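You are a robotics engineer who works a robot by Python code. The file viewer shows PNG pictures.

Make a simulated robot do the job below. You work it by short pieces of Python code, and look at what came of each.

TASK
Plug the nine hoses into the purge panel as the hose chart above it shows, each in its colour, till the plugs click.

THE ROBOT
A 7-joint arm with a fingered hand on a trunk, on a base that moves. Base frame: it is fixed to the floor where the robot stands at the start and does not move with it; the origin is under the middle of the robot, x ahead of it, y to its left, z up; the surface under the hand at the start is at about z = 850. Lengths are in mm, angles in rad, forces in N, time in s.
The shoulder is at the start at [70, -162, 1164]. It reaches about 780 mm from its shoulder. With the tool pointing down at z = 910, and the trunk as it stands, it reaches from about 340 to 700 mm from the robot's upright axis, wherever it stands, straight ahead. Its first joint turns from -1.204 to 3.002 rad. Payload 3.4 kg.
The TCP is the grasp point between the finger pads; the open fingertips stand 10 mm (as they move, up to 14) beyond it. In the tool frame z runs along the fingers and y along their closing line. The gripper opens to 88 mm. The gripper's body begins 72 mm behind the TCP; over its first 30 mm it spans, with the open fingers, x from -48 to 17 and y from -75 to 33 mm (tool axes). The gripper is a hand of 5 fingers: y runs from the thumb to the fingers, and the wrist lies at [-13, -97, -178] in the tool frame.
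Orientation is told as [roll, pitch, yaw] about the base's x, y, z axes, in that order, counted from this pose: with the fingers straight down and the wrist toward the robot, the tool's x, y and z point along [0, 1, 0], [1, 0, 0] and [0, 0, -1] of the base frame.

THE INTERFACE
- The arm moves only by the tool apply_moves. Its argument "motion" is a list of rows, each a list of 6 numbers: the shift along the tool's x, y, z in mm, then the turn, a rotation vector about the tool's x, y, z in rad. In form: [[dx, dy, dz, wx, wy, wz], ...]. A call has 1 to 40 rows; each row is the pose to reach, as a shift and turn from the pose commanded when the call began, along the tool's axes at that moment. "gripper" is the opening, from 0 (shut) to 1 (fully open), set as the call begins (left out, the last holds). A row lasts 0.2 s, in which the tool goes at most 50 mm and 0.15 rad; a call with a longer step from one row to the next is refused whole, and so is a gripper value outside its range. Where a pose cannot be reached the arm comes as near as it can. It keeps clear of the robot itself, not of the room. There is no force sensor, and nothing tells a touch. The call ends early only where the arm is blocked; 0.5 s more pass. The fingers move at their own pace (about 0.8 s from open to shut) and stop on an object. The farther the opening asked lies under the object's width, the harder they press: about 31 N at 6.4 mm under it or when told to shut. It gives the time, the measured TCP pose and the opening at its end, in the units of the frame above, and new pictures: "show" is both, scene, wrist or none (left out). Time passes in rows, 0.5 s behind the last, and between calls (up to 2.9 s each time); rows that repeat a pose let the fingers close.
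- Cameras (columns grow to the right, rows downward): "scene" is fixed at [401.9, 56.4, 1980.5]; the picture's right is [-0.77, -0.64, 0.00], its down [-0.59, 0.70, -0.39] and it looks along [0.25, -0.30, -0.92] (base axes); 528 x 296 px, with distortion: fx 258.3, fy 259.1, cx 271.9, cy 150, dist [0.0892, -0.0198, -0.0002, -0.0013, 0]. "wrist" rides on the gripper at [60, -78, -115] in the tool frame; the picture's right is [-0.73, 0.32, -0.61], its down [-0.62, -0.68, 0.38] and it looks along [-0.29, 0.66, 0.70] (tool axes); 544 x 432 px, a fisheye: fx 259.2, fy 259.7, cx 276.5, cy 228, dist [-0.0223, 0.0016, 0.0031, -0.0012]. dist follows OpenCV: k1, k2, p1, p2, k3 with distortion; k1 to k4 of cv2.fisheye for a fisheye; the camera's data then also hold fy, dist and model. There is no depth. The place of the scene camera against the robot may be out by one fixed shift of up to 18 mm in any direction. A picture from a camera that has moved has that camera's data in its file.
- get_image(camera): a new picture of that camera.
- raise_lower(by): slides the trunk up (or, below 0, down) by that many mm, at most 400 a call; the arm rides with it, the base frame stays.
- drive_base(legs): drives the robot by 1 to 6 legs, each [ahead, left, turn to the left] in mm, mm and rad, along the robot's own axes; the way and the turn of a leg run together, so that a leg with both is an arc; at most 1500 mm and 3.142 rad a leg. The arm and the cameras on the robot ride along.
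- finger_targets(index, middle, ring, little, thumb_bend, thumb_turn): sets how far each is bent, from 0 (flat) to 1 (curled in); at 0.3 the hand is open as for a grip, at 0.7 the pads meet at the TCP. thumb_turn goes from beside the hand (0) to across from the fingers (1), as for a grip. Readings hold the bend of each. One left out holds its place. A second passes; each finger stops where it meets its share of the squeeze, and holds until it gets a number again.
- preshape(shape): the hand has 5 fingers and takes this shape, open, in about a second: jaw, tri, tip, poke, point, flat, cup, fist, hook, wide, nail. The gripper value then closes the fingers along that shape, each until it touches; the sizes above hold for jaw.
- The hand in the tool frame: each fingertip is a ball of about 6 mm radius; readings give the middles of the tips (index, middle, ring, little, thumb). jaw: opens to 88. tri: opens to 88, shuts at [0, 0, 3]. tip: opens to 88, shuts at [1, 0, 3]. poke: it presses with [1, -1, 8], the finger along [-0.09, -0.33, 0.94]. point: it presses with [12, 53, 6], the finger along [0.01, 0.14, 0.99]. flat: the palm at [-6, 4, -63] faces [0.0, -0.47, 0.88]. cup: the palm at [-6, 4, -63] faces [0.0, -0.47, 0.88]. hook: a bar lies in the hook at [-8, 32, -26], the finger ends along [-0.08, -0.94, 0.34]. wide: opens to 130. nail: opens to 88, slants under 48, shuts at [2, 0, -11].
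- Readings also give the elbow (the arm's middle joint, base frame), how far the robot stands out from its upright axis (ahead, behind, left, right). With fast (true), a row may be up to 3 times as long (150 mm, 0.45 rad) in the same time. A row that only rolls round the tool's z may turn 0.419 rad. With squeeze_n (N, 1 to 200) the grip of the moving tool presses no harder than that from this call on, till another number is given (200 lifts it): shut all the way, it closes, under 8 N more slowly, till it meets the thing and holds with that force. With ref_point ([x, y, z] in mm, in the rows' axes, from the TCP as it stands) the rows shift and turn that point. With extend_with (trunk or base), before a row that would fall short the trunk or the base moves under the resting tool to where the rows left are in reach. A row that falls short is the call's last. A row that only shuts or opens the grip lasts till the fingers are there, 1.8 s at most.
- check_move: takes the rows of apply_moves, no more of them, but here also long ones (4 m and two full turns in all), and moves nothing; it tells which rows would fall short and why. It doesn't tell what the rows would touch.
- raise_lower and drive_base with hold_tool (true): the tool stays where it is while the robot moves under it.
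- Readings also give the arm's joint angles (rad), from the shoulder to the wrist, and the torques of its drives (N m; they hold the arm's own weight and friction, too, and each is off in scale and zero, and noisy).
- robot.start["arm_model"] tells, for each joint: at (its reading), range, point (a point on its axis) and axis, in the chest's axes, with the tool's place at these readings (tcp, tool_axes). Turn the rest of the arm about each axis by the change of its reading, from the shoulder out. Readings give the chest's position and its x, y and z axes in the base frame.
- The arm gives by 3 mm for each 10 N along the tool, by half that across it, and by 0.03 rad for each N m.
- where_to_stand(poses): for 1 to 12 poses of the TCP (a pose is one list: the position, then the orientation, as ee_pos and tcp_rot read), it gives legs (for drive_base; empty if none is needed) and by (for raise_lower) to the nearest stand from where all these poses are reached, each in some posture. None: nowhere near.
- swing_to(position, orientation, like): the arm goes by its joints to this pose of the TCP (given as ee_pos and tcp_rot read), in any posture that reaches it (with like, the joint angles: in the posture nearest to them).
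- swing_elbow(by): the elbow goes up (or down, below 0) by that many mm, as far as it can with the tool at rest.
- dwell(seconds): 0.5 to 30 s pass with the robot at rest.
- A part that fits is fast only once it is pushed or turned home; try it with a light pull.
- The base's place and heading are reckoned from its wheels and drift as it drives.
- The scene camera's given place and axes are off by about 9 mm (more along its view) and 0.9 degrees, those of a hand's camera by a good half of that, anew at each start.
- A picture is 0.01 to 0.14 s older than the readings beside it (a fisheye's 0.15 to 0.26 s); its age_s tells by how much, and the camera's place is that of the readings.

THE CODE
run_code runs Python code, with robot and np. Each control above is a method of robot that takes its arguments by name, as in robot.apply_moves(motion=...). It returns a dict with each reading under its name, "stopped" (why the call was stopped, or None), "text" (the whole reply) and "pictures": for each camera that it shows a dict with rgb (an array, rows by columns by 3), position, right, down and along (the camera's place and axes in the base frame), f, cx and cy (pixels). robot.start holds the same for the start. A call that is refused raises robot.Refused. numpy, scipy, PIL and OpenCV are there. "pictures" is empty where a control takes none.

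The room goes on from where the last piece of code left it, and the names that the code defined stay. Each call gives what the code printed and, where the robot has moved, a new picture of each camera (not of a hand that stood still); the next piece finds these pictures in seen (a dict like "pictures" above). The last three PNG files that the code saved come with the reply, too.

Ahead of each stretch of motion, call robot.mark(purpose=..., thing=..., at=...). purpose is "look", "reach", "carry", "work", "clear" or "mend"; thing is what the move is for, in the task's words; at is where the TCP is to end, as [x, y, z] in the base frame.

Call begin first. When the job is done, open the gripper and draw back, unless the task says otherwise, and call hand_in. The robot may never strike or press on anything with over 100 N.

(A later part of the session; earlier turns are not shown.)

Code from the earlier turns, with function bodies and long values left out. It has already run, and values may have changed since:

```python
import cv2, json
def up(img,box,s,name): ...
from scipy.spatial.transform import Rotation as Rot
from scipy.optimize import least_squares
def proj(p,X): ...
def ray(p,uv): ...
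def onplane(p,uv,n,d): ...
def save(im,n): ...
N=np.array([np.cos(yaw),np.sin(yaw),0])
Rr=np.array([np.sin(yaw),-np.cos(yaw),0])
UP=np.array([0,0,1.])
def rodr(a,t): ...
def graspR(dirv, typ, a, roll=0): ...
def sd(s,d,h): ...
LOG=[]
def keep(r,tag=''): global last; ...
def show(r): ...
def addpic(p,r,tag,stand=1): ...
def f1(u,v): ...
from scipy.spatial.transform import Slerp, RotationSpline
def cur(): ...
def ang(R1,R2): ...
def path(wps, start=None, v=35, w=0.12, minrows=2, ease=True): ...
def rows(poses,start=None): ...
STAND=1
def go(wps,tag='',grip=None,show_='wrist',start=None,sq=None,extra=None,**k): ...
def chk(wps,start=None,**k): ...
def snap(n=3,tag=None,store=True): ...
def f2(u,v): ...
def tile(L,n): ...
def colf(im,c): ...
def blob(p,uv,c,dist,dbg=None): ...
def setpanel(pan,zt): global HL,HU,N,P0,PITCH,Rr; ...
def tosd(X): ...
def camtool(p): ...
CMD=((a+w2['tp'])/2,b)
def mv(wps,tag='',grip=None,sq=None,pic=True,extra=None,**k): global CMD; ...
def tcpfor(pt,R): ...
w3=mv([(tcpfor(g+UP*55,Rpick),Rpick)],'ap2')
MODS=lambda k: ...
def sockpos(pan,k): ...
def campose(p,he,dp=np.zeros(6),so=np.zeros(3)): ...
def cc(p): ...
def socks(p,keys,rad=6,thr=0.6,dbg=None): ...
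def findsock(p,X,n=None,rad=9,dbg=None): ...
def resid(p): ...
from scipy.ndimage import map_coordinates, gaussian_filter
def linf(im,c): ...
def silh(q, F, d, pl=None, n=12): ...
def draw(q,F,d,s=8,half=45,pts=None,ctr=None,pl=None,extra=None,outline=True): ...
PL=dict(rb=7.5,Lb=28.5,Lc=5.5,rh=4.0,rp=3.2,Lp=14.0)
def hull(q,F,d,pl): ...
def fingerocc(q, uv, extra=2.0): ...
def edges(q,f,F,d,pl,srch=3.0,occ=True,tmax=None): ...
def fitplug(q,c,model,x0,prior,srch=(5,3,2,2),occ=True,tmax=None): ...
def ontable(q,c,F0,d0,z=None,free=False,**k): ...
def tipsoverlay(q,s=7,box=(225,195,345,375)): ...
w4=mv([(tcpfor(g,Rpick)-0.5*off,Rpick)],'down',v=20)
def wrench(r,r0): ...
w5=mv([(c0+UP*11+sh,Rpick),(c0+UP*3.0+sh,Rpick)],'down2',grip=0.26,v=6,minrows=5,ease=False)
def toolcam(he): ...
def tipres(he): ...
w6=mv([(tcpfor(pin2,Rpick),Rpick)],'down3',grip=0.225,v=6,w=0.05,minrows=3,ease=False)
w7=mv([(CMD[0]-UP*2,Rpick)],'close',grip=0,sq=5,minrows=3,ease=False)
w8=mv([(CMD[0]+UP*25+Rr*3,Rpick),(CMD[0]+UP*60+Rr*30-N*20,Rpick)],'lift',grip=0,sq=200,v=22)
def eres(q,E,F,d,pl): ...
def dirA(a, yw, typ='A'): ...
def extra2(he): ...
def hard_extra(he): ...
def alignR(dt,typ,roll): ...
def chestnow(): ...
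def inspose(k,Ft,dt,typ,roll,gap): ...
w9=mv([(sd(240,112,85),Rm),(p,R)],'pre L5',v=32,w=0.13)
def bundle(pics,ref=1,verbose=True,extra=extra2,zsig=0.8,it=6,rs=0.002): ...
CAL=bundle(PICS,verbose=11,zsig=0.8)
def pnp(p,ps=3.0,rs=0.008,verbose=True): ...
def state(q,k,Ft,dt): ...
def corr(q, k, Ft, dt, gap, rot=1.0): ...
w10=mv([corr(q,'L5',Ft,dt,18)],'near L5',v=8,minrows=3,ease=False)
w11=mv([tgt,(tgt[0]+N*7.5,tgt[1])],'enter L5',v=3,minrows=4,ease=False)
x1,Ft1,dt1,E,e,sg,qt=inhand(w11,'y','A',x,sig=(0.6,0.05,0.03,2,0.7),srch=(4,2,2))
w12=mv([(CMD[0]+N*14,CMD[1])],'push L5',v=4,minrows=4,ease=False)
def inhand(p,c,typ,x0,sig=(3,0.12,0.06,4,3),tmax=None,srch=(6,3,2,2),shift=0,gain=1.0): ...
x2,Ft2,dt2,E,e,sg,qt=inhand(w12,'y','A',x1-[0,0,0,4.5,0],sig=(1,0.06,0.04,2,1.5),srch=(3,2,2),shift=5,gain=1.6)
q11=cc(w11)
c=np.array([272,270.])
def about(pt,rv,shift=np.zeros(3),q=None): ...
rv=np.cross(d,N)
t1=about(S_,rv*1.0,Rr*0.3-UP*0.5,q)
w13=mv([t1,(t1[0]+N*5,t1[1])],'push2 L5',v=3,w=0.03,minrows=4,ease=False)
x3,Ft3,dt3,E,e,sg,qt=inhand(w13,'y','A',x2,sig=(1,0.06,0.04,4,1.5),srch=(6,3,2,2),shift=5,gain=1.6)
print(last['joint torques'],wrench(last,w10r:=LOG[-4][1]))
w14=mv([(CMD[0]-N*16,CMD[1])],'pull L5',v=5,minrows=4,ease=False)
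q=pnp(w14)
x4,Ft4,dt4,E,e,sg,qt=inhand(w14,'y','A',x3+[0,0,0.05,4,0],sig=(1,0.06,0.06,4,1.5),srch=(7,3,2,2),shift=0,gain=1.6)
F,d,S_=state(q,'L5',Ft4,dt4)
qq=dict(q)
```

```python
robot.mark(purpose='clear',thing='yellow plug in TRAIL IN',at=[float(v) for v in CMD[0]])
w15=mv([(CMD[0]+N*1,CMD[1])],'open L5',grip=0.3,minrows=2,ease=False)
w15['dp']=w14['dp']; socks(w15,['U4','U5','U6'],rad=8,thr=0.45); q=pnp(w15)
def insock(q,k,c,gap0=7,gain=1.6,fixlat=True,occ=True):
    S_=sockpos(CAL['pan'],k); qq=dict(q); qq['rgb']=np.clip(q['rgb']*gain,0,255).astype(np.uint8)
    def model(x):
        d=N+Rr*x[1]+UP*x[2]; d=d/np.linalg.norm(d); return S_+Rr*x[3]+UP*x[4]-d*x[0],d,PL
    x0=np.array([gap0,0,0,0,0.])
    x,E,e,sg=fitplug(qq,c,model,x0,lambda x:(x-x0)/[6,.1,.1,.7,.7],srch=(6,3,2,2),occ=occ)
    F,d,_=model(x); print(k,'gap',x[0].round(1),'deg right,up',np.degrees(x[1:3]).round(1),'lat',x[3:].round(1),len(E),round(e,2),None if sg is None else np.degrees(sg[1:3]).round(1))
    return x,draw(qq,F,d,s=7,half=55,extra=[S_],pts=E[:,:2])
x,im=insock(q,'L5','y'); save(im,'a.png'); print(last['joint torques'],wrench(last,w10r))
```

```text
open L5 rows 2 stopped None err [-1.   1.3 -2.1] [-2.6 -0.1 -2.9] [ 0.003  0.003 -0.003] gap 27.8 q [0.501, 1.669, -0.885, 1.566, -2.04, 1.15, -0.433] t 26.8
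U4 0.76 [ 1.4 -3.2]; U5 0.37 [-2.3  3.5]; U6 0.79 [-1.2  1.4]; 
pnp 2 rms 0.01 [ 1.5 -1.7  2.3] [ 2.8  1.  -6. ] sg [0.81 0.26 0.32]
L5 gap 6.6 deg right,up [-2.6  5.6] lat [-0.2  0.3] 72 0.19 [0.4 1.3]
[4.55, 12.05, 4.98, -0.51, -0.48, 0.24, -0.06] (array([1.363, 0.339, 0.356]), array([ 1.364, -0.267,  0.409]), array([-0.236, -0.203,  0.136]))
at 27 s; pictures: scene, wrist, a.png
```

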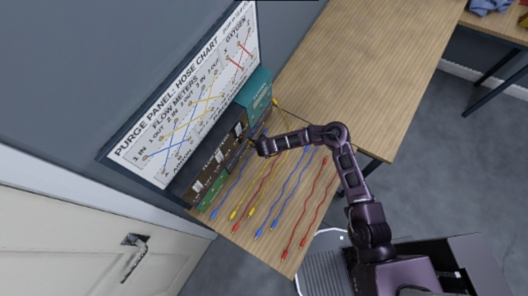

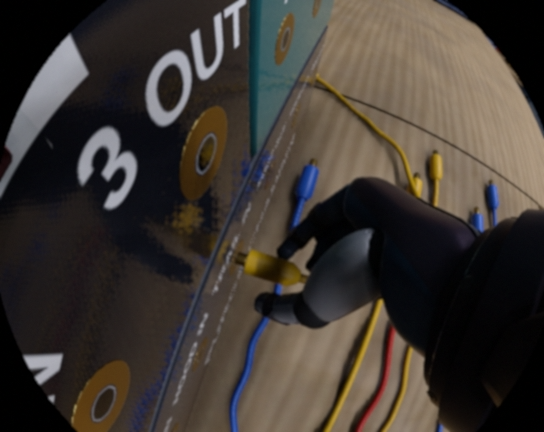

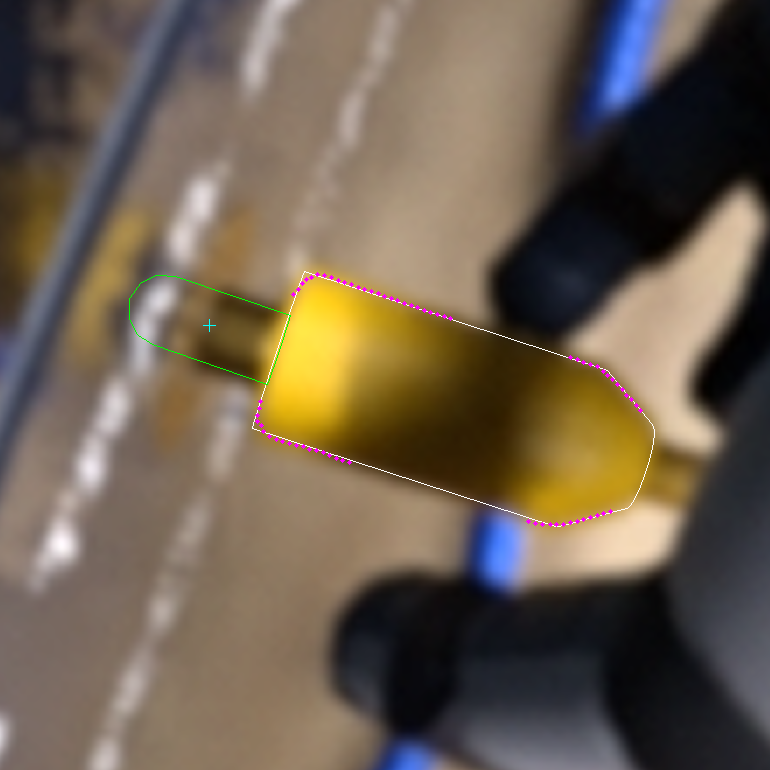

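```python
S_=sockpos(CAL['pan'],'L5')
def cmdfor(q,p,R): return CMD[0]+(p-q['tp']),(R@q['tR'].T)@CMD[1]
Rn=graspR(N,'A',30,-5); pin=S_-N*(6.6+24)+Rr*1.2-UP*1.0
robot.mark(purpose='work',thing='press the yellow plug home in TRAIL IN',at=[float(v) for v in pin])
t=cmdfor(q,pin-Rn@np.array([0.5,1.5,2.8]),Rn)
w16=mv([t],'regrip L5',v=8,w=0.12)
w16['dp']=w15['dp']*0.5; socks(w16,['U3','U4','U5','U6','L3','L4'],rad=8,thr=0.5); q=pnp(w16)
x,im=insock(q,'L5','y'); save(im,'a.png'); print('pinch',tosd(q['tp']+q['tR']@np.array([0.5,1.5,2.8]))-tosd(S_))
```

```text
regrip L5 rows 6 stopped None err [-1.3  1.7 -1.9] [-1.3  1.1 -0.8] [ 0.002  0.009 -0.009] gap 22.7 q [1.883, 1.356, -2.581, 1.548, -2.325, 1.333, -0.157] t 29.9
U3 0 None; U4 0.62 [-1.1 -1.8]; U5 0.81 [ 1.6 -1.5]; U6 0.68 [ 1.6 -1.6]; L3 0 None; L4 0.71 [0.8 2.5]; 
pnp 4 rms 0.21 [ 2.2 -1.9 -0.2] [ 1.4 -2.1 -3.8] sg [0.12 0.11 0.08]
L5 gap 6.4 deg right,up [1.7 2.5] lat [0. 0.] 32 0.1 [2.8 3.5]
pinch [ 0.66  28.861 -1.774]
at 30 s; pictures: scene, wrist, a.png
```

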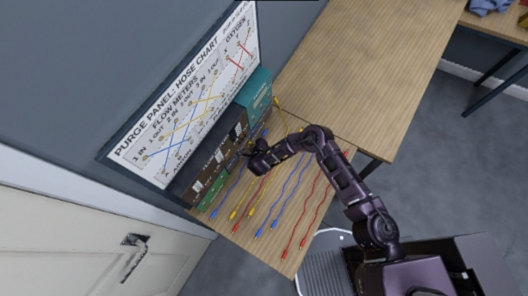

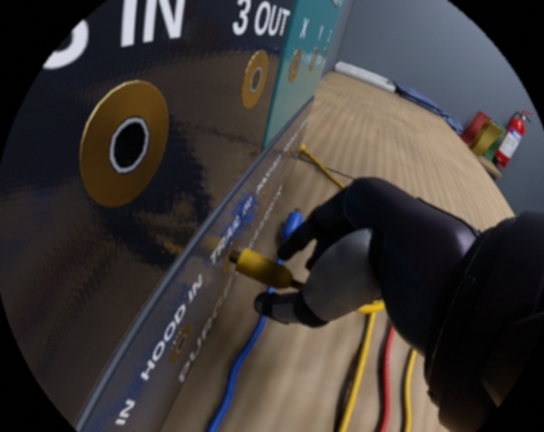

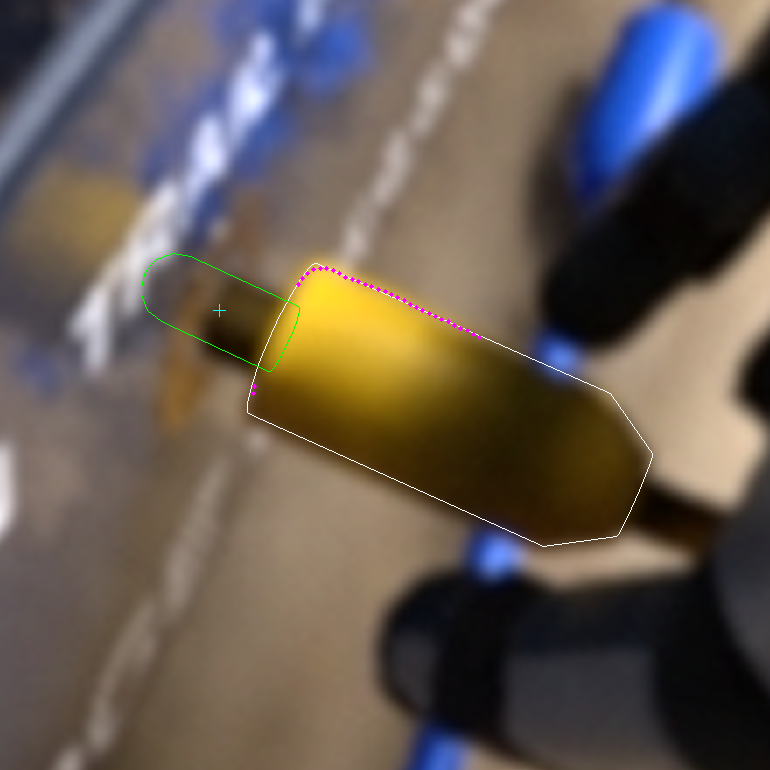

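```python
def ratf(im,c):
    im=im.astype(np.float32)+6; R_,G_,B_=im[...,0],im[...,1],im[...,2]
    if c=='b': return np.log(B_/R_)+0.15
    if c=='r': return np.log(R_/G_)*1.1-0.1
    if c=='y': return np.log(0.5*(R_+G_)/B_)*0.8-0.15
def edges(q,f,F,d,pl,srch=3.0,occ=True,tmax=None):
    H=hull(q,F,d,pl); h=cv2.convexHull(H.astype(np.float32))[:,0,:].astype(float); h=np.vstack([h,h[:1]])
    L=np.r_[0,np.cumsum(np.linalg.norm(np.diff(h,axis=0),axis=1))]; t=np.arange(0,L[-1],1.0)
    at=lambda t:np.c_[np.interp(t%L[-1],L,h[:,0]),np.interp(t%L[-1],L,h[:,1])]
    P=at(t); T=at(t+.7)-at(t-.7); T/=np.linalg.norm(T,axis=1)[:,None]; Nn=np.c_[T[:,1],-T[:,0]]
    if np.mean(np.sum((P-P.mean(0))*Nn,1))<0: Nn=-Nn
    v=ray(q,P); w=F-q['position']; nn=np.cross(v,d); nn/=np.linalg.norm(nn,axis=1)[:,None]; off=np.abs(nn@w)
    m2=np.cross(nn,v); ta=-(m2@w)/(m2@d)
    ok=(off>4.4)&(ta>-(tmax or 99))
    if occ: ok&=~fingerocc(q,P)
    ok&=(P[:,0]>4)&(P[:,0]<539)&(P[:,1]>4)&(P[:,1]<427)
    P,Nn=P[ok],Nn[ok]
    if len(P)==0: return np.zeros((0,4))
    s=np.arange(-srch-4.5,srch+4.51,0.25); G=P[:,None,:]+Nn[:,None,:]*s[None,:,None]; co=[G[...,1],G[...,0]]
    pr=map_coordinates(f[0],co,order=1,mode='nearest'); C=np.stack([map_coordinates(f[1][...,i],co,order=1,mode='nearest') for i in range(3)],-1)
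    n=len(s); js=np.arange(16,n-16); out=[]
    ins=np.clip(pr,0.15,0.75); g=ins[:,js-7]-ins[:,js+7]+0.004*np.linalg.norm(C[:,js-3]-C[:,js+3],axis=2)-0.01*np.abs(s[js])
    for i in range(len(P)):
        j=js[g[i].argmax()]
        if pr[i,j-9]<0.5 or pr[i,j-9]-pr[i,j+9]<0.25: continue
        e=None
        for _ in range(2):
            a=C[i,j-10:j-6].mean(0); b=C[i,j+7:j+11].mean(0); D=a-b
            if np.linalg.norm(D)<14: e=None; break
            al=(C[i,j-7:j+8]-b)@D/(D@D); e=s[j]+0.25*(np.clip(al,0,1).sum()-7.5)
            j=int(np.clip(round((e-s[0])/0.25),11,n-12))
        if e is not None and abs(e)<srch+0.5: out.append(np.r_[P[i]+Nn[i]*e,Nn[i]])
    return np.array(out).reshape(-1,4)
def feat(q,c):
    im=q['rgb'].astype(np.float32); return ratf(cv2.GaussianBlur(im,(0,0),0.6),c),im
def fitplug(q,c,model,x0,prior,srch=(5,3,2,2),occ=True,tmax=None):
    f=feat(q,c); x=np.array(x0,float)
    for s in srch:
        F,d,pl=model(x); E=edges(q,f,F,d,pl,s,occ,tmax)
        if len(E)<6: return x,E,9,None
        r=least_squares(lambda x:np.r_[eres(q,E,*model(x))/0.5,prior(x)],x,loss='soft_l1',f_scale=1.5,x_scale='jac'); x=r.x
    e=eres(q,E,*model(x))
    return x,E,float(np.median(np.abs(e))),np.sqrt(np.diag(np.linalg.pinv(r.jac.T@r.jac)))
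ims=[]
for p in (w15,w16):
    x,im=insock(cc(p),'L5','y',gain=1.0); ims.append(np.clip(im*1.5,0,255).astype(np.uint8))
save(np.hstack(ims),'a.png')
for p,ks in ((w3,['b1L','y2L','r1L']),(w4,['y1L','b1L'])):
    qq=cc(p)
    for k in ks:
        Fk,dk,pl,E,e,sg=ontable(qq,k[0],onplane(qq,p['obs'].get(k,proj(cc(w4),[693,11,857])[0] if k=='y1L' else proj(qq,np.r_[CAL['pts'][k],857])[0]),UP,CAL['zp'])[0]-Rr*17,-Rr,free=True); print(k,Fk.round(1),round(pl['rb'],2),round(pl['Lb'],1),len(E),round(e,2))
```

```text
L5 gap 6.8 deg right,up [-3.   5.5] lat [-1.   3.3] 102 0.29 [0.4 1.7]
L5 gap 6.6 deg right,up [-0.9  6.5] lat [-2.8  3.4] 109 0.31 [1.3 1.8]
b1L [706.4 119.6 856.9] 7.53 28.3 79 0.03
y2L [637.8 111.2 856.9] 7.51 28.4 83 0.11
r1L [601.6  99.7 856.9] 8.07 28.7 75 0.21
y1L [694.4  28.3 856.9] 7.71 28.8 118 0.12
b1L [706.  119.2 856.9] 7.57 28.0 86 0.04
at 30 s; pictures: a.png
```

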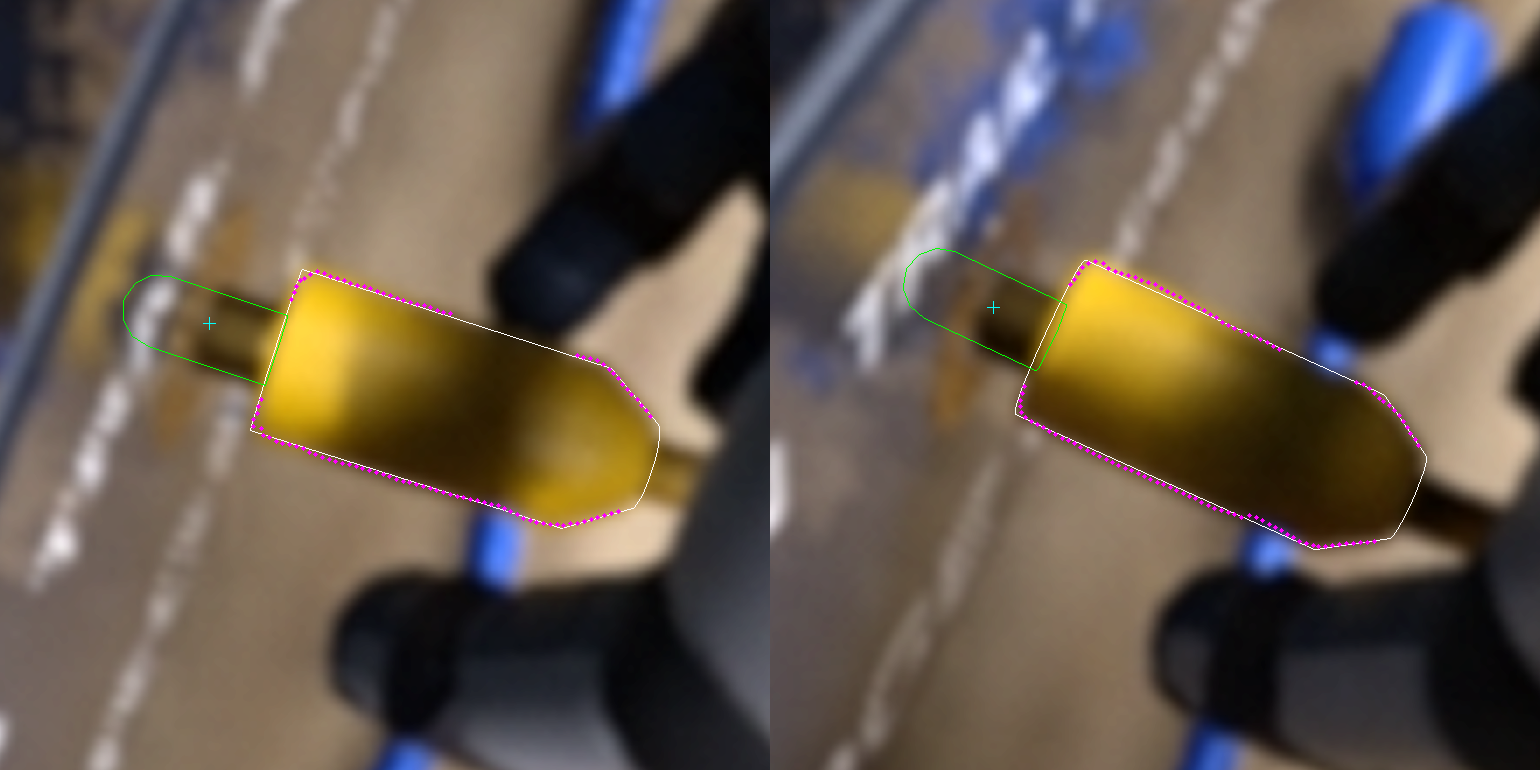

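```python
PL['rb']=7.6
def insock(q,k,c,gap0=7,occ=True,lat=0.4,x0=None):
    S_=sockpos(CAL['pan'],k)
    def model(x):
        d=N+Rr*x[1]+UP*x[2]; d=d/np.linalg.norm(d); return S_+Rr*x[3]+UP*x[4]-d*x[0],d,dict(PL,rb=x[5])
    x0=np.array([gap0,0,0,0,0.,PL['rb']])
    x,E,e,sg=fitplug(q,c,model,x0,lambda x:(x-x0)/[6,.1,.1,lat,lat,.3],srch=(6,3,2,2),occ=occ)
    F,d,_=model(x); print(k,'gap',x[0].round(1),'deg right,up',np.degrees(x[1:3]).round(1),'lat',x[3:].round(1),len(E),round(e,2),None if sg is None else np.degrees(sg[1:3]).round(1))
    return x,np.clip(draw(q,F,d,s=6,half=55,extra=[S_],pts=E[:,:2])*1.4,0,255).astype(np.uint8)
for p in (w12,w13,w14,w15,w16): insock(cc(p),'L5','y')
q=cc(w16)
t0=(CMD[0]-UP*1.5+Rr*0.5,CMD[1])
w17=mv([t0],'close L5',grip=0,sq=8,minrows=2,ease=False,pic=False)
dR=rodr(Rr,-np.radians(6))@rodr(UP,-np.radians(2.5)); print(dR@(N-Rr*0.045+UP*0.11)@np.array([N,Rr,UP]).T)
t1=about(S_,Rot.from_matrix(dR).as_rotvec(),np.zeros(3),q)
w17=mv([t1],'square L5',grip=0,sq=200,v=2,w=0.04,minrows=3,ease=False)
w17['dp']=w16['dp']; socks(w17,['U4','U5','U6','L4'],rad=8,thr=0.5); q=pnp(w17)
x,im=insock(q,'L5','y'); save(im,'a.png'); print('pinch',tosd(q['tp']+q['tR']@np.array([0.5,1.5,2.8]))-tosd(S_),'cam',tosd(q['position'])); print(last['joint torques'],wrench(last,LOG[-3][1]))
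```

```text
L5 gap 6.6 deg right,up [-4.6  1.9] lat [-1.  -0.   7.8] 59 0.08 [0.6 1.6]
L5 gap 6.6 deg right,up [-4.  -1.4] lat [-2.  -0.1  7.7] 56 0.17 [0.7 1.7]
L5 gap 6.7 deg right,up [-2.4  2.1] lat [-0.5 -0.1  7.7] 58 0.12 [0.7 1.6]
L5 gap 6.7 deg right,up [-2.7  3.8] lat [-0.3 -0.1  7.7] 102 0.11 [0.3 1. ]
L5 gap 6.2 deg right,up [0.4 4.6] lat [-0.3 -0.   7.7] 108 0.28 [0.8 1. ]
close L5 rows 2 stopped None err [-2.1  0.5  0.5] None [ 0.005 -0.001 -0.005] gap 8.3 q [1.887, 1.374, -2.571, 1.56, -2.347, 1.342, -0.161] t 32.0
[ 1.007 -0.001  0.005]
square L5 rows 3 stopped None err [-5.  -2.5 -4.1] [-4.1 -4.3 -3.8] [ 0.006  0.007 -0.014] gap 5.0 q [1.902, 1.353, -2.527, 1.501, -2.206, 1.4, -0.302] t 33.1
U4 0.66 [ 9.7 -5. ]; U5 0.69 [ 3.7 -0.1]; U6 0 None; L4 0.49 [ 1.6 -0.5]; 
pnp 2 rms 0.0 [ 2.4 -0.3 -0.1] [-0.1  1.7  1.4] sg [0.87 1.07 0.31]
L5 gap 7.9 deg right,up [  1.1 -22.7] lat [-0.2 -0.1  7.9] 73 0.17 [2.6 3.3]
pinch [ 2.906 32.347 -3.04 ] cam [230.003  19.441 185.11 ]
[10.91, -8.42, 6.99, -1.36, -1.64, 0.16, 0.16] (array([-3.473, -5.389, -7.077]), array([-6.822,  4.203,  5.193]), array([ 0.116,  0.079, -0.147]))
at 33 s; pictures: scene, wrist, a.png
```

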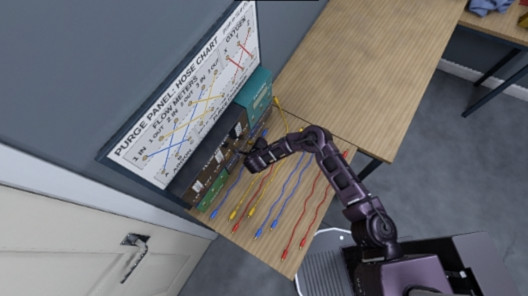

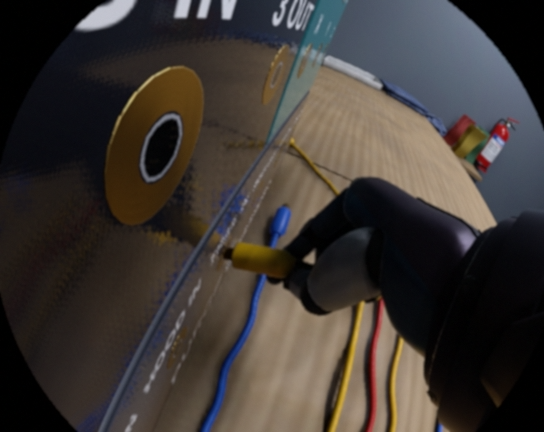

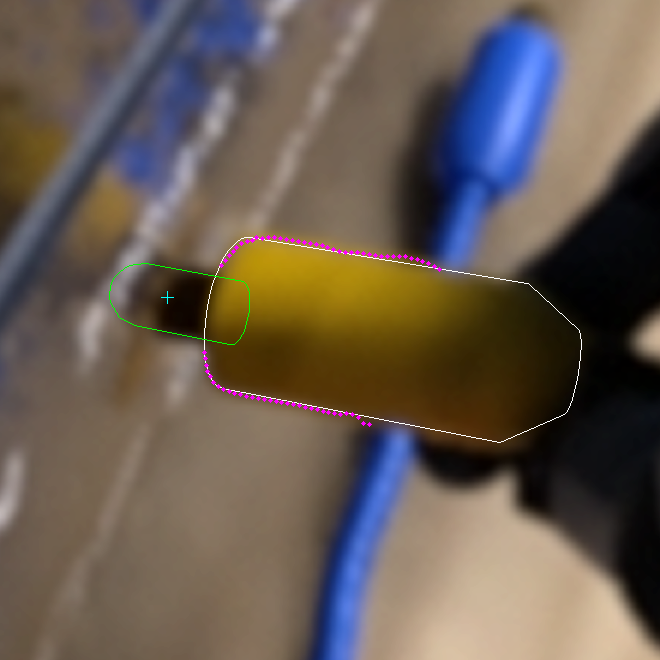

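```python
robot.mark(purpose='mend',thing='yellow plug in TRAIL IN',at=[float(v) for v in w16['cmd'][0]+UP*2])
w18=mv([(w16['cmd'][0]+UP*2,w16['cmd'][1])],'open2 L5',grip=0.32,v=3,w=0.05,minrows=3,ease=False)
w18['dp']=w16['dp']; socks(w18,['U4','U5','U6','L4'],rad=8,thr=0.5); q=pnp(w18)
x,im=insock(q,'L5','y'); x,im2=insock(cc(w16),'L5','y'); save(np.hstack([im2,im]),'a.png'); print('pinch',tosd(q['tp']+q['tR']@np.array([0.5,1.5,2.8]))-tosd(S_),'cam',tosd(q['position']))
```

```text
open2 L5 rows 3 stopped None err [-2.3  1.8  0.8] [-2.6  0.3 -1. ] [ 0.007  0.002 -0.003] gap 27.5 q [1.934, 1.422, -2.527, 1.6, -2.368, 1.403, -0.222] t 34.3
U4 0.61 [ 4.9 -1.1]; U5 0.89 [1.6 0.6]; U6 0.62 [ 0.9 -0.1]; L4 0.7 [ 0.9 -1.2]; 
pnp 4 rms 0.21 [ 2.  -0.9  0.2] [ 0.5  1.7 -5.2] sg [0.12 0.11 0.08]
L5 gap 10.3 deg right,up [-5.2 18.1] lat [-0.4 -0.2  7.8] 113 0.25 [0.9 1.3]
L5 gap 6.2 deg right,up [0.4 4.6] lat [-0.3 -0.   7.7] 108 0.28 [0.8 1. ]
pinch [-0.012 30.191  1.104] cam [227.214  36.466 189.835]
at 34 s; pictures: scene, wrist, a.png
```

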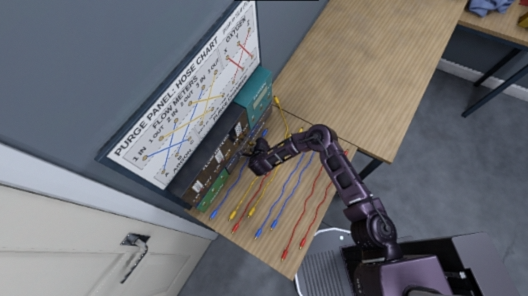

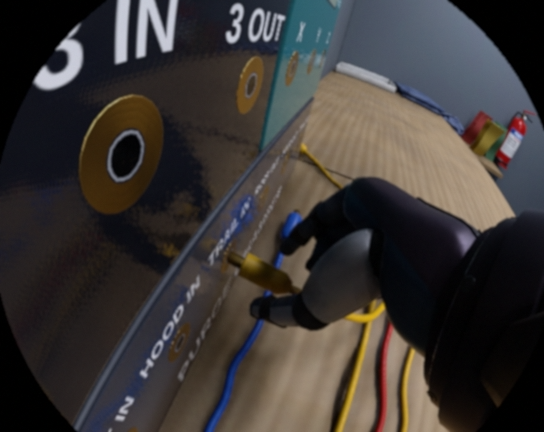

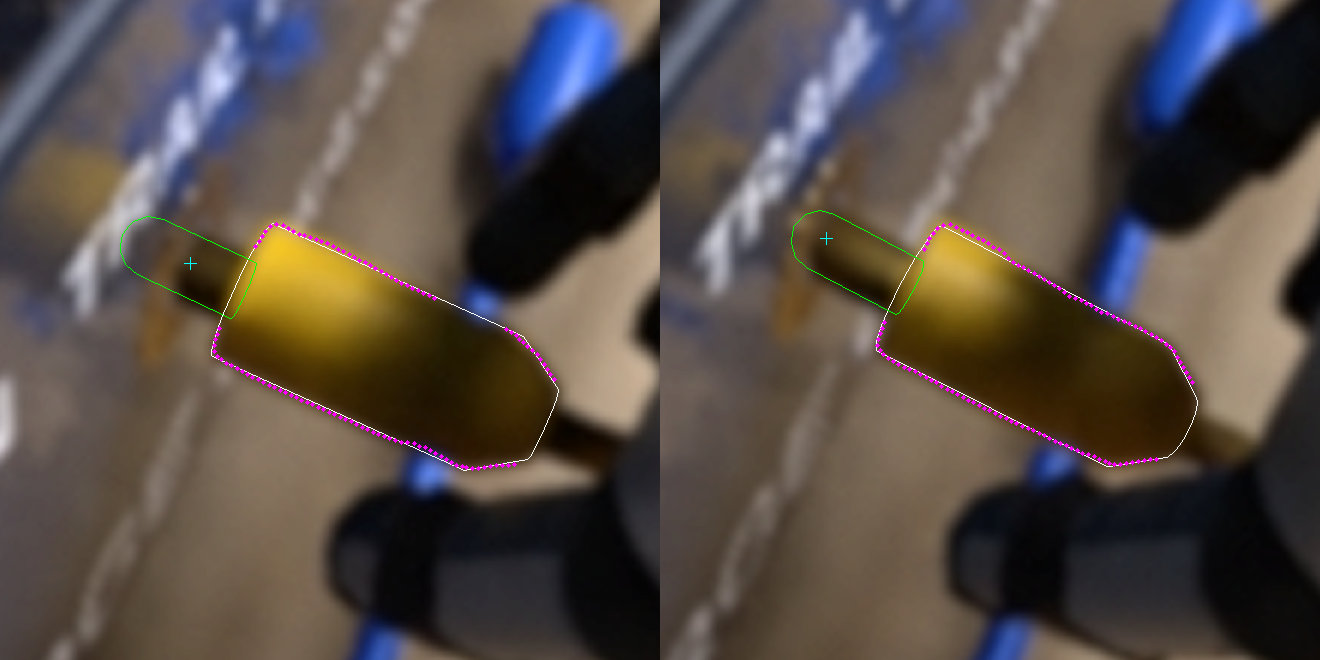

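```python
def inhand(p,c,typ,x0,sig=(3,0.12,0.06,4,3),tmax=None,srch=(6,3,2,2),shift=0,rs=0.15):
    q=toolcam(CAL['he']); q['rgb']=p['rgb']; s_=1 if typ=='A' else -1
    q['tips']=np.array([[0.5-s_*shift,13.5,2.8]]*4+[[0.3-s_*shift,-11.5,2.8]]); x0=np.r_[np.array(x0,float)[:5],PL['rb']]
    def model(x):
        d=dirA(x[1],x[2],typ); dn=np.array([-s_*np.sin(x[1]),0,np.cos(x[1])])
        return np.array([0.5,x[0],2.8])+dn*x[4]+d*x[3],d,dict(PL,rb=x[5])
    x,E,e,sg=fitplug(q,c,model,x0,lambda x:(x-x0)/np.r_[sig,rs],srch=srch,tmax=tmax)
    F,d,_=model(x); print('inhand y %.1f tilt %.1f yaw %.1f len %.1f drop %.1f rb %.2f'%(x[0],*np.degrees(x[1:3]),x[3],x[4],x[5]),len(E),round(e,2))
    return x,F,d,E,e,sg,q
PL['rb']=7.7
for p in (w4,w5,w6,w7):
    q=pnp(p,verbose=False); F,d,pl,E,e,sg=ontable(q,'y',onplane(q,[(238,262) if p is not w4 else (236,272)],UP,CAL['zp'])[0],-Rr)
    Ft_=q['tR'].T@(F-q['tp']); d_=q['tR'].T@d; a=np.arcsin(d_[2]); rel=Ft_-[0.5,0,2.8]; L_=rel@d_
    print(p['tag'],'pinch h',tosd(q['tp']+q['tR']@[0.5,0,2.8])[2].round(1),'y',round(rel[1]-L_*d_[1],1),'tilt',np.degrees(a).round(1),'yaw',np.degrees(d_[1]).round(1),'len',L_.round(1),'drop',(rel@[-np.sin(a),0,np.cos(a)]).round(1),'rb',round(pl['rb'],2),len(E),round(e,2))
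for p in (w7,w8,w9,w10,w11): inhand(p,'y','A',[1,np.radians(27),0,21,0],sig=(2,0.1,0.1,4,2))
```

```text
down pinch h 10.0 y -5.7 tilt 33.7 yaw -0.9 len 20.9 drop 2.5 rb 7.74 117 0.15
down2 pinch h 10.0 y 0.9 tilt 33.4 yaw 1.1 len 19.9 drop 2.6 rb 8.05 108 0.14
down3 pinch h 7.0 y 1.0 tilt 27.6 yaw 0.7 len 20.4 drop -0.4 rb 7.9 63 0.06
close pinch h 7.2 y 1.2 tilt 27.4 yaw 0.5 len 21.0 drop -0.2 rb 7.93 63 0.07
inhand y -0.2 tilt 28.6 yaw 2.0 len 20.7 drop -2.1 rb 7.82 65 0.05
inhand y 1.9 tilt 27.8 yaw 2.4 len 20.7 drop -0.1 rb 7.70 64 0.1
inhand y 2.1 tilt 28.4 yaw 1.9 len 20.7 drop 0.2 rb 7.64 62 0.13
inhand y 2.4 tilt 27.5 yaw 0.8 len 20.7 drop 0.7 rb 7.66 63 0.13
inhand y 2.4 tilt 26.0 yaw -0.8 len 20.1 drop 0.9 rb 7.70 61 0.11
at 34 s; pictures: none, as the robot has not moved
```

```python
GP=np.array([0.5,1.5,2.8])
q=cc(w18); x18,_=insock(q,'L5','y')
dpl=N+Rr*x18[1]+UP*x18[2]; dpl/=np.linalg.norm(dpl); Fp=S_+Rr*x18[3]+UP*x18[4]-dpl*x18[0]
Rn=graspR(dpl,'A',26,22); pin=Fp-dpl*21
t=cmdfor(q,pin-Rn@GP,Rn)
robot.mark(purpose='mend',thing='yellow plug in TRAIL IN',at=[float(v) for v in t[0]])
w19=mv([t],'regrip2 L5',v=8,w=0.12)
w19['dp']=np.zeros(6); socks(w19,['U4','U5','U6','L3','L4'],rad=8,thr=0.55); q=pnp(w19)
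x,im=insock(q,'L5','y',gap0=10); save(im,'a.png'); print('pinch',tosd(q['tp']+q['tR']@GP)-tosd(S_),'target',tosd(pin)-tosd(S_))
```

```text
L5 gap 10.3 deg right,up [-5.2 18. ] lat [-0.4 -0.2  7.8] 113 0.24 [0.9 1.3]
regrip2 L5 rows 7 stopped None err [-1.9  1.   0.3] [-2.7  0.4 -0.5] [ 0.006  0.004 -0.003] gap 25.2 q [1.634, 1.751, -2.164, 1.691, -2.541, 0.846, -0.154] t 36.0
U4 0.63 [3.3 8.1]; U5 0.7 [1.7 7.9]; U6 0.91 [0.2 7.9]; L3 0.85 [-0.1  6.5]; L4 0.87 [-0.6  6.8]; 
pnp 5 rms 0.5 [ 0.9 -3.4  2.4] [-23.3   2.2 -17. ] sg [0.2  0.09 0.1 ]
L5 gap 9.1 deg right,up [-0.4 13.7] lat [-0.3 -0.1  8. ] 111 0.23 [0.4 1.6]
pinch [ 4.741 31.336 -7.198] target [ 2.236 29.77  -9.621]
at 36 s; pictures: scene, wrist, a.png
```

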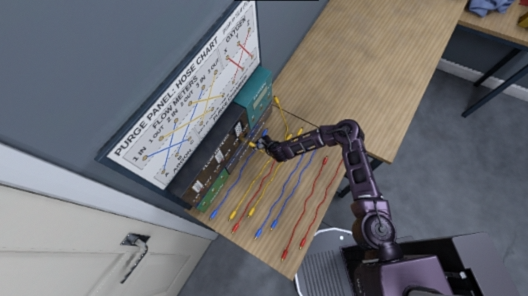

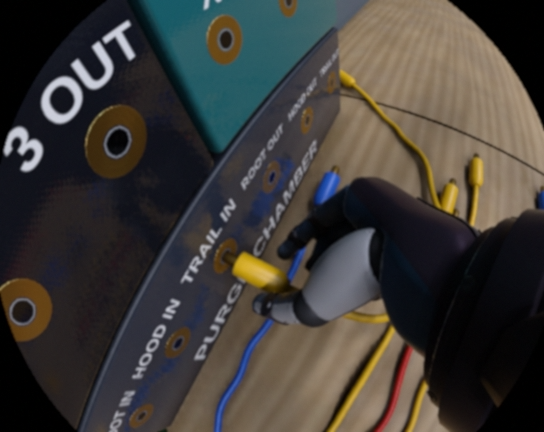

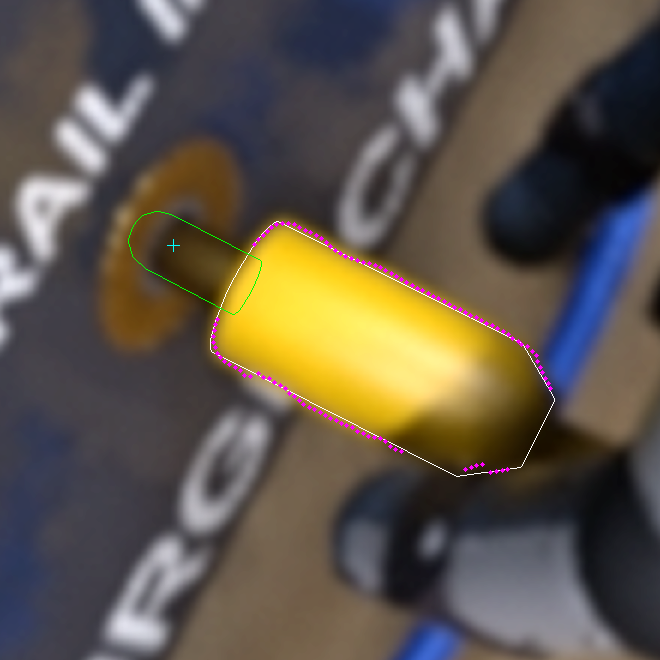

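```python
socks(w19,['U4','U5','U6','L3','L4','L6','L7'],rad=4,thr=0.5); q=pnp(w19); resid(w19)
x19,im=insock(q,'L5','y',gap0=10)
dpl=N+UP*np.tan(np.radians(12))-Rr*0.01; dpl/=np.linalg.norm(dpl); pin=S_-Rr*0.3-dpl*(9.3+21)
Rn=graspR(dpl,'A',26,22); t=cmdfor(q,pin-Rn@GP,Rn); print('move',tosd(t[0])-tosd(CMD[0]),np.degrees(ang(t[1],CMD[1])))
w20=mv([t],'regrip3 L5',v=4,w=0.05,minrows=3,ease=False)
w20['dp']=w19['dp']; socks(w20,['U4','U5','U6','L3','L4','L6','L7'],rad=8,thr=0.55); q=pnp(w20); resid(w20)
x,im=insock(q,'L5','y',gap0=10); save(im,'a.png'); print('pinch',tosd(q['tp']+q['tR']@GP)-tosd(S_),'target',tosd(pin)-tosd(S_))
_=inhand(w20,'y','A',[1.5,np.radians(26),0,21,0],sig=(2,0.1,0.1,4,2))
```

```text
U4 0.61 [ 1.5 -0.1]; U5 0.7 [-0.3 -0.2]; U6 0.91 [ 0.1 -0.1]; L3 0.89 [-0.2  0.1]; L4 0.89 [-0.2  0.3]; L6 0.82 [0.3 0. ]; L7 0.89 [ 0.4 -0.2]; 
pnp 7 rms 0.44 [ 1.1 -3.4  2.3] [-22.5   1.2 -16. ] sg [0.09 0.07 0.07]
regrip2 L5 {'U4': [-1.5, 0.0], 'U5': [0.2, 0.2], 'U6': [0.0, 0.0], 'L3': [0.3, -0.2], 'L4': [0.3, -0.3], 'L6': [-0.0, -0.0], 'L7': [-0.1, 0.2]}
L5 gap 8.9 deg right,up [-0.5 13.8] lat [-0.3 -0.1  8. ] 111 0.23 [0.4 1.6]
move [-4.843 -1.789  1.183] 6.554620720424321
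regrip3 L5 rows 3 stopped None err [-3.4 -0.1 -0.4] [-2.3  0.2 -0.5] [ 0.005  0.001 -0.004] gap 25.2 q [1.639, 1.71, -2.121, 1.655, -2.367, 0.927, -0.237] t 37.0
U4 0.5 [-3.6 -3.1]; U5 0.69 [-8.9  0.4]; U6 0.91 [-4.6 -3.3]; L3 0.87 [-1.8 -3.3]; L4 0.86 [-1.8 -1.8]; L6 0.83 [ 0.9 -2.4]; L7 0.8 [ 2.4 -3.3]; 
pnp 6 rms 0.1 [ 0.8 -3.3  0.5] [ -0.5 -10.6   1.9] sg [0.08 0.07 0.07]
regrip3 L5 {'U5': [0.0, 0.1], 'U6': [-0.0, -0.2], 'L3': [-0.1, 0.0], 'L4': [0.2, -0.1], 'L6': [0.0, 0.0], 'L7': [-0.1, 0.1]}
L5 gap 9.0 deg right,up [-0.2 15.3] lat [-0.1 -0.1  7.9] 110 0.26 [0.3 1.2]
pinch [ 0.241 29.928 -8.2  ] target [-0.004 29.636 -6.299]
inhand y 0.4 tilt 27.1 yaw 2.5 len 21.7 drop -1.2 rb 7.93 66 0.25
at 37 s; pictures: scene, wrist, a.png
```

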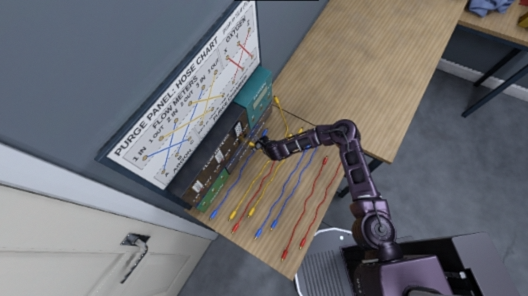

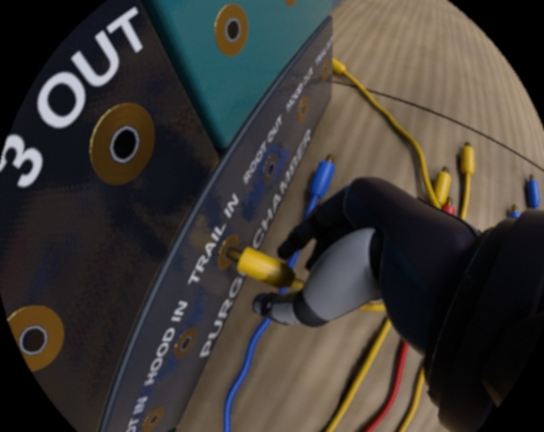

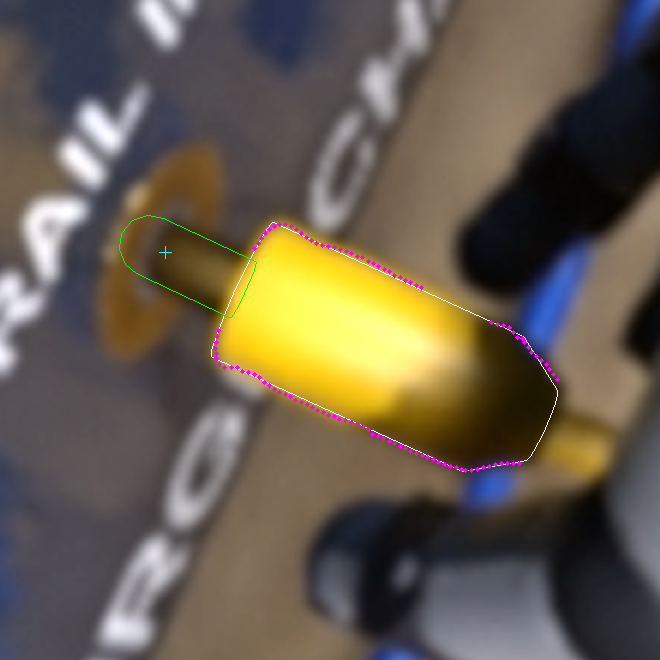

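```python
r1=robot.get_image(camera='wrist'); r2=robot.get_image(camera='wrist'); print(r1['text'],r1['taken'],r2['taken'],r1['pictures']['wrist']['age_s'])
w21=snap(); w21['obs']={}; w21['cmd']=CMD; w21['dp']=w20['dp']
socks(w21,['U4','U5','U6','L3','L4','L6','L7'],rad=8,thr=0.55); q=pnp(w21); resid(w21)
print(w21['position'],w20['position'],np.abs(w21['rgb'].astype(int)-w20['rgb']).mean())
x,im=insock(q,'L5','y',gap0=10); save(im,'a.png'); print('pinch',tosd(q['tp']+q['tR']@GP)-tosd(S_),'target',tosd(pin)-tosd(S_))
_=inhand(w21,'y','A',[1.5,np.radians(26),0,21,0],sig=(2,0.1,0.1,4,2))
```

```text
taken   0.206
U4 0.55 [ 1.6 -0.7]; U5 0.7 [-0.  -0.1]; U6 0.91 [-0.   0.2]; L3 0.86 [ 0.1 -0. ]; L4 0.87 [-0.2  0.1]; L6 0.85 [-0. -0.]; L7 0.87 [ 0.1 -0.1]; 
pnp 6 rms 0.1 [ 0.8 -3.3  0.5] [ -0.5 -10.6   2. ] sg [0.08 0.07 0.07]
regrip3 L5 {'U5': [0.0, 0.1], 'U6': [0.0, -0.2], 'L3': [-0.1, 0.0], 'L4': [0.2, -0.1], 'L6': [0.0, 0.0], 'L7': [-0.1, 0.1]}
[ 739.5 -207.5 1048. ] [ 739.5 -207.5 1048. ] 2.9565192106935365
L5 gap 9.0 deg right,up [-0.2 15.4] lat [-0.1 -0.1  7.9] 110 0.26 [0.3 1.1]
pinch [ 0.246 29.922 -8.214] target [-0.004 29.636 -6.299]
inhand y 0.5 tilt 26.8 yaw 2.3 len 21.7 drop -1.0 rb 7.95 66 0.26
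at 37 s; pictures: a.png
```

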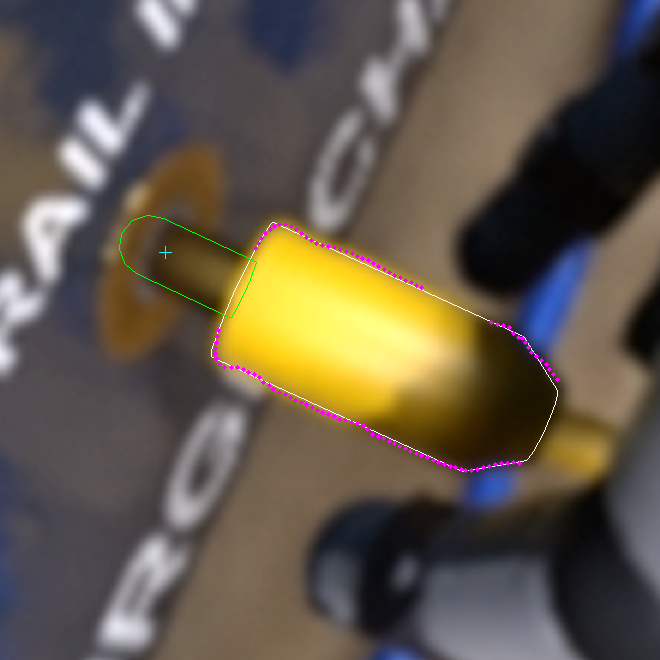

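```python
def snap(n=2,tag=None,store=True):
    ims=[robot.get_image(camera='wrist')['pictures']['wrist'] for _ in range(n+1)][1:]
    p=dict(ims[-1]); p['rgb']=np.mean([i['rgb'].astype(float) for i in ims],0).round().astype(np.uint8)
    return addpic(p,last,tag or LOG[-1][0],STAND)
KS=['U4','U5','U6','L3','L4','L6','L7']
w22=mv([(CMD[0]+UP*0.8,CMD[1])],'close2 L5',grip=0,sq=200,minrows=2,ease=False)
w22['dp']=w21['dp']; socks(w22,KS,rad=6,thr=0.6); q=pnp(w22)
x,im=insock(q,'L5','y',gap0=9); save(im,'a.png'); print('pinch',tosd(q['tp']+q['tR']@GP)-tosd(S_))
xh,Ft,dt,*_=inhand(w22,'y','A',[1.5,np.radians(26),0,21,0],sig=(1,0.1,0.1,4,1)); state(q,'L5',Ft,dt); print(last['fingertips'],wrench(last,LOG[-2][1]))
```

```text
close2 L5 rows 2 stopped None err [-1.1  0.7  0.2] [-1.9 -0.2 -0.1] [ 0.005  0.001 -0.004] gap 8.2 q [1.641, 1.714, -2.117, 1.653, -2.365, 0.929, -0.244] t 38.8
U4 0.64 [3.8 3.5]; U5 0.7 [1.4 1.2]; U6 0.91 [0.8 0. ]; L3 0.81 [1.5 1.1]; L4 0.85 [0.7 0.8]; L6 0.79 [-0.3 -0.8]; L7 0.87 [-0.7 -0.9]; 
pnp 7 rms 0.41 [ 0.9 -2.9  0.8] [ 1.6 -2.2 -5.5] sg [0.09 0.07 0.07]
L5 gap 9.0 deg right,up [0. 0.] lat [0.  0.  7.7] 0 9 None
pinch [ 0.081 28.94  -6.658]
inhand y 1.5 tilt 26.0 yaw 0.0 len 21.0 drop 0.0 rb 7.70 0 9
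L5 tip (right,out,up) [-0.4 -5.2  1. ] face [-0.2  8.4 -2.1] dir deg right,up [-0.8 12.5]
[[4.0, -8.0, -2.4], [-6.6, -1.9, -46.3], [-20.2, -6.5, -52.3], [-29.6, -6.7, -57.5], [-3.5, 5.8, -4.5]] (array([1.776, 0.302, 0.41 ]), array([1.671, 0.037, 0.789]), array([-0.08 , -0.4  ,  0.199]))
at 39 s; pictures: scene, wrist, a.png
```

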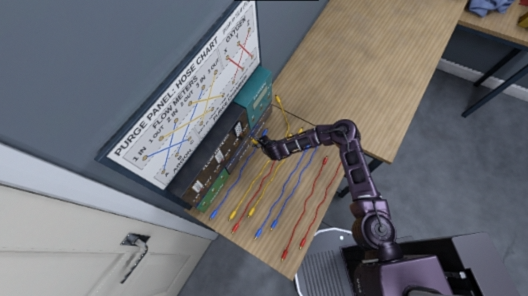

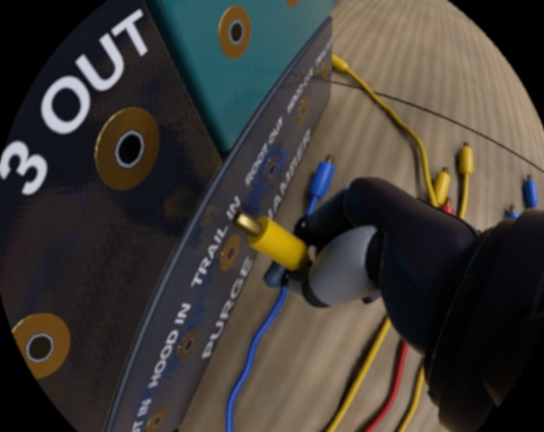

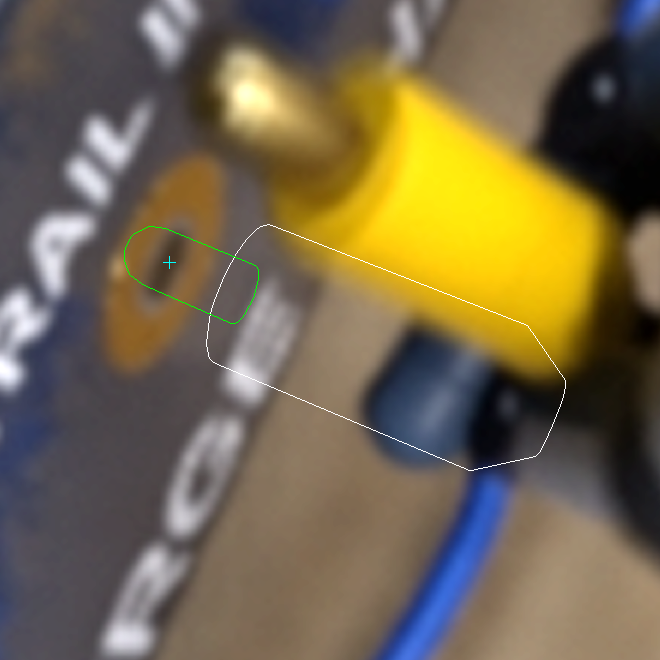

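```python
Rpick=graspR(-Rr,'A',24)
Rm=Slerp([0,1],Rot.from_matrix([CMD[1],Rpick]))([0.15,0.6]).as_matrix()
tp=tcpfor(sd(70,70,16),Rpick)
wps=[(sd(305,85,62),Rm[0]),(sd(180,120,75),Rm[1]),(tcpfor(sd(72,76,45),Rpick),Rpick),(tp,Rpick)]
r=chk(wps,start=CMD)
if 'every row' in r['text']:
    robot.mark(purpose='mend',thing='yellow hose, set the plug down to grip anew',at=[float(v) for v in tp])
    w23=mv(wps,'back',v=30,w=0.13)
```

```text
every row is in reach
fingertips at the last pose, as now bent (base frame): [[684.0, 17.0, 872.0], [694.0, -11.0, 910.0], [694.0, -26.0, 909.0], [695.0, -37.0, 909.0], [698.0, 13.0, 869.0]]
back rows 15 stopped None err [-1.8  2.1  1.2] [-2.8 -0.2  1.3] [ 0.007  0.003 -0.004] gap 5.1 q [1.384, 1.363, -1.974, 1.721, -2.625, 0.538, -1.171] t 43.0
at 43 s; pictures: scene, wrist
```

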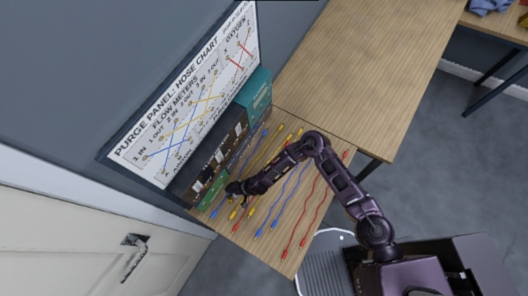

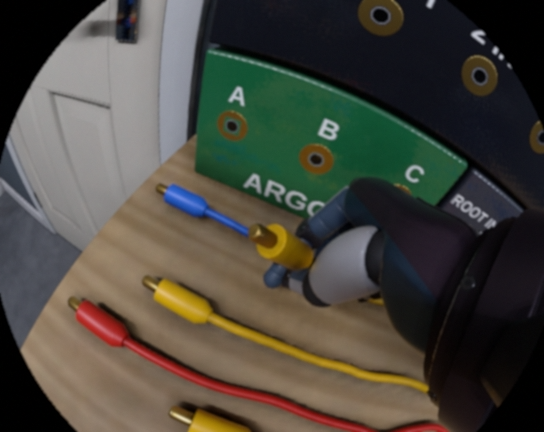

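```python
w24=mv([(CMD[0]+UP*6,CMD[1])],'drop',grip=0.38,minrows=2,ease=False)
socks(w24,['U1','U2','L0','L1'],rad=6); q=pnp(w24)
up(w24['rgb'],(130,170,400,400),4,'a.png')
```

```text
drop rows 2 stopped None err [-2.   0.8  1.4] [-2.1  0.3  0.5] [ 0.007  0.003 -0.004] gap 32.7 q [1.401, 1.374, -1.972, 1.733, -2.597, 0.548, -1.203] t 44.4
U1 0.85 [ 1.4 -0.2]; U2 0.86 [1.7 0.3]; L0 0.77 [0.2 0.4]; L1 0.92 [0.8 0.5]; 
pnp 4 rms 0.03 [ 0.7  0.9 -0.4] [ 0.1  1.  -2.4] sg [0.41 0.27 0.37]
at 44 s; pictures: scene, wrist, a.png
```

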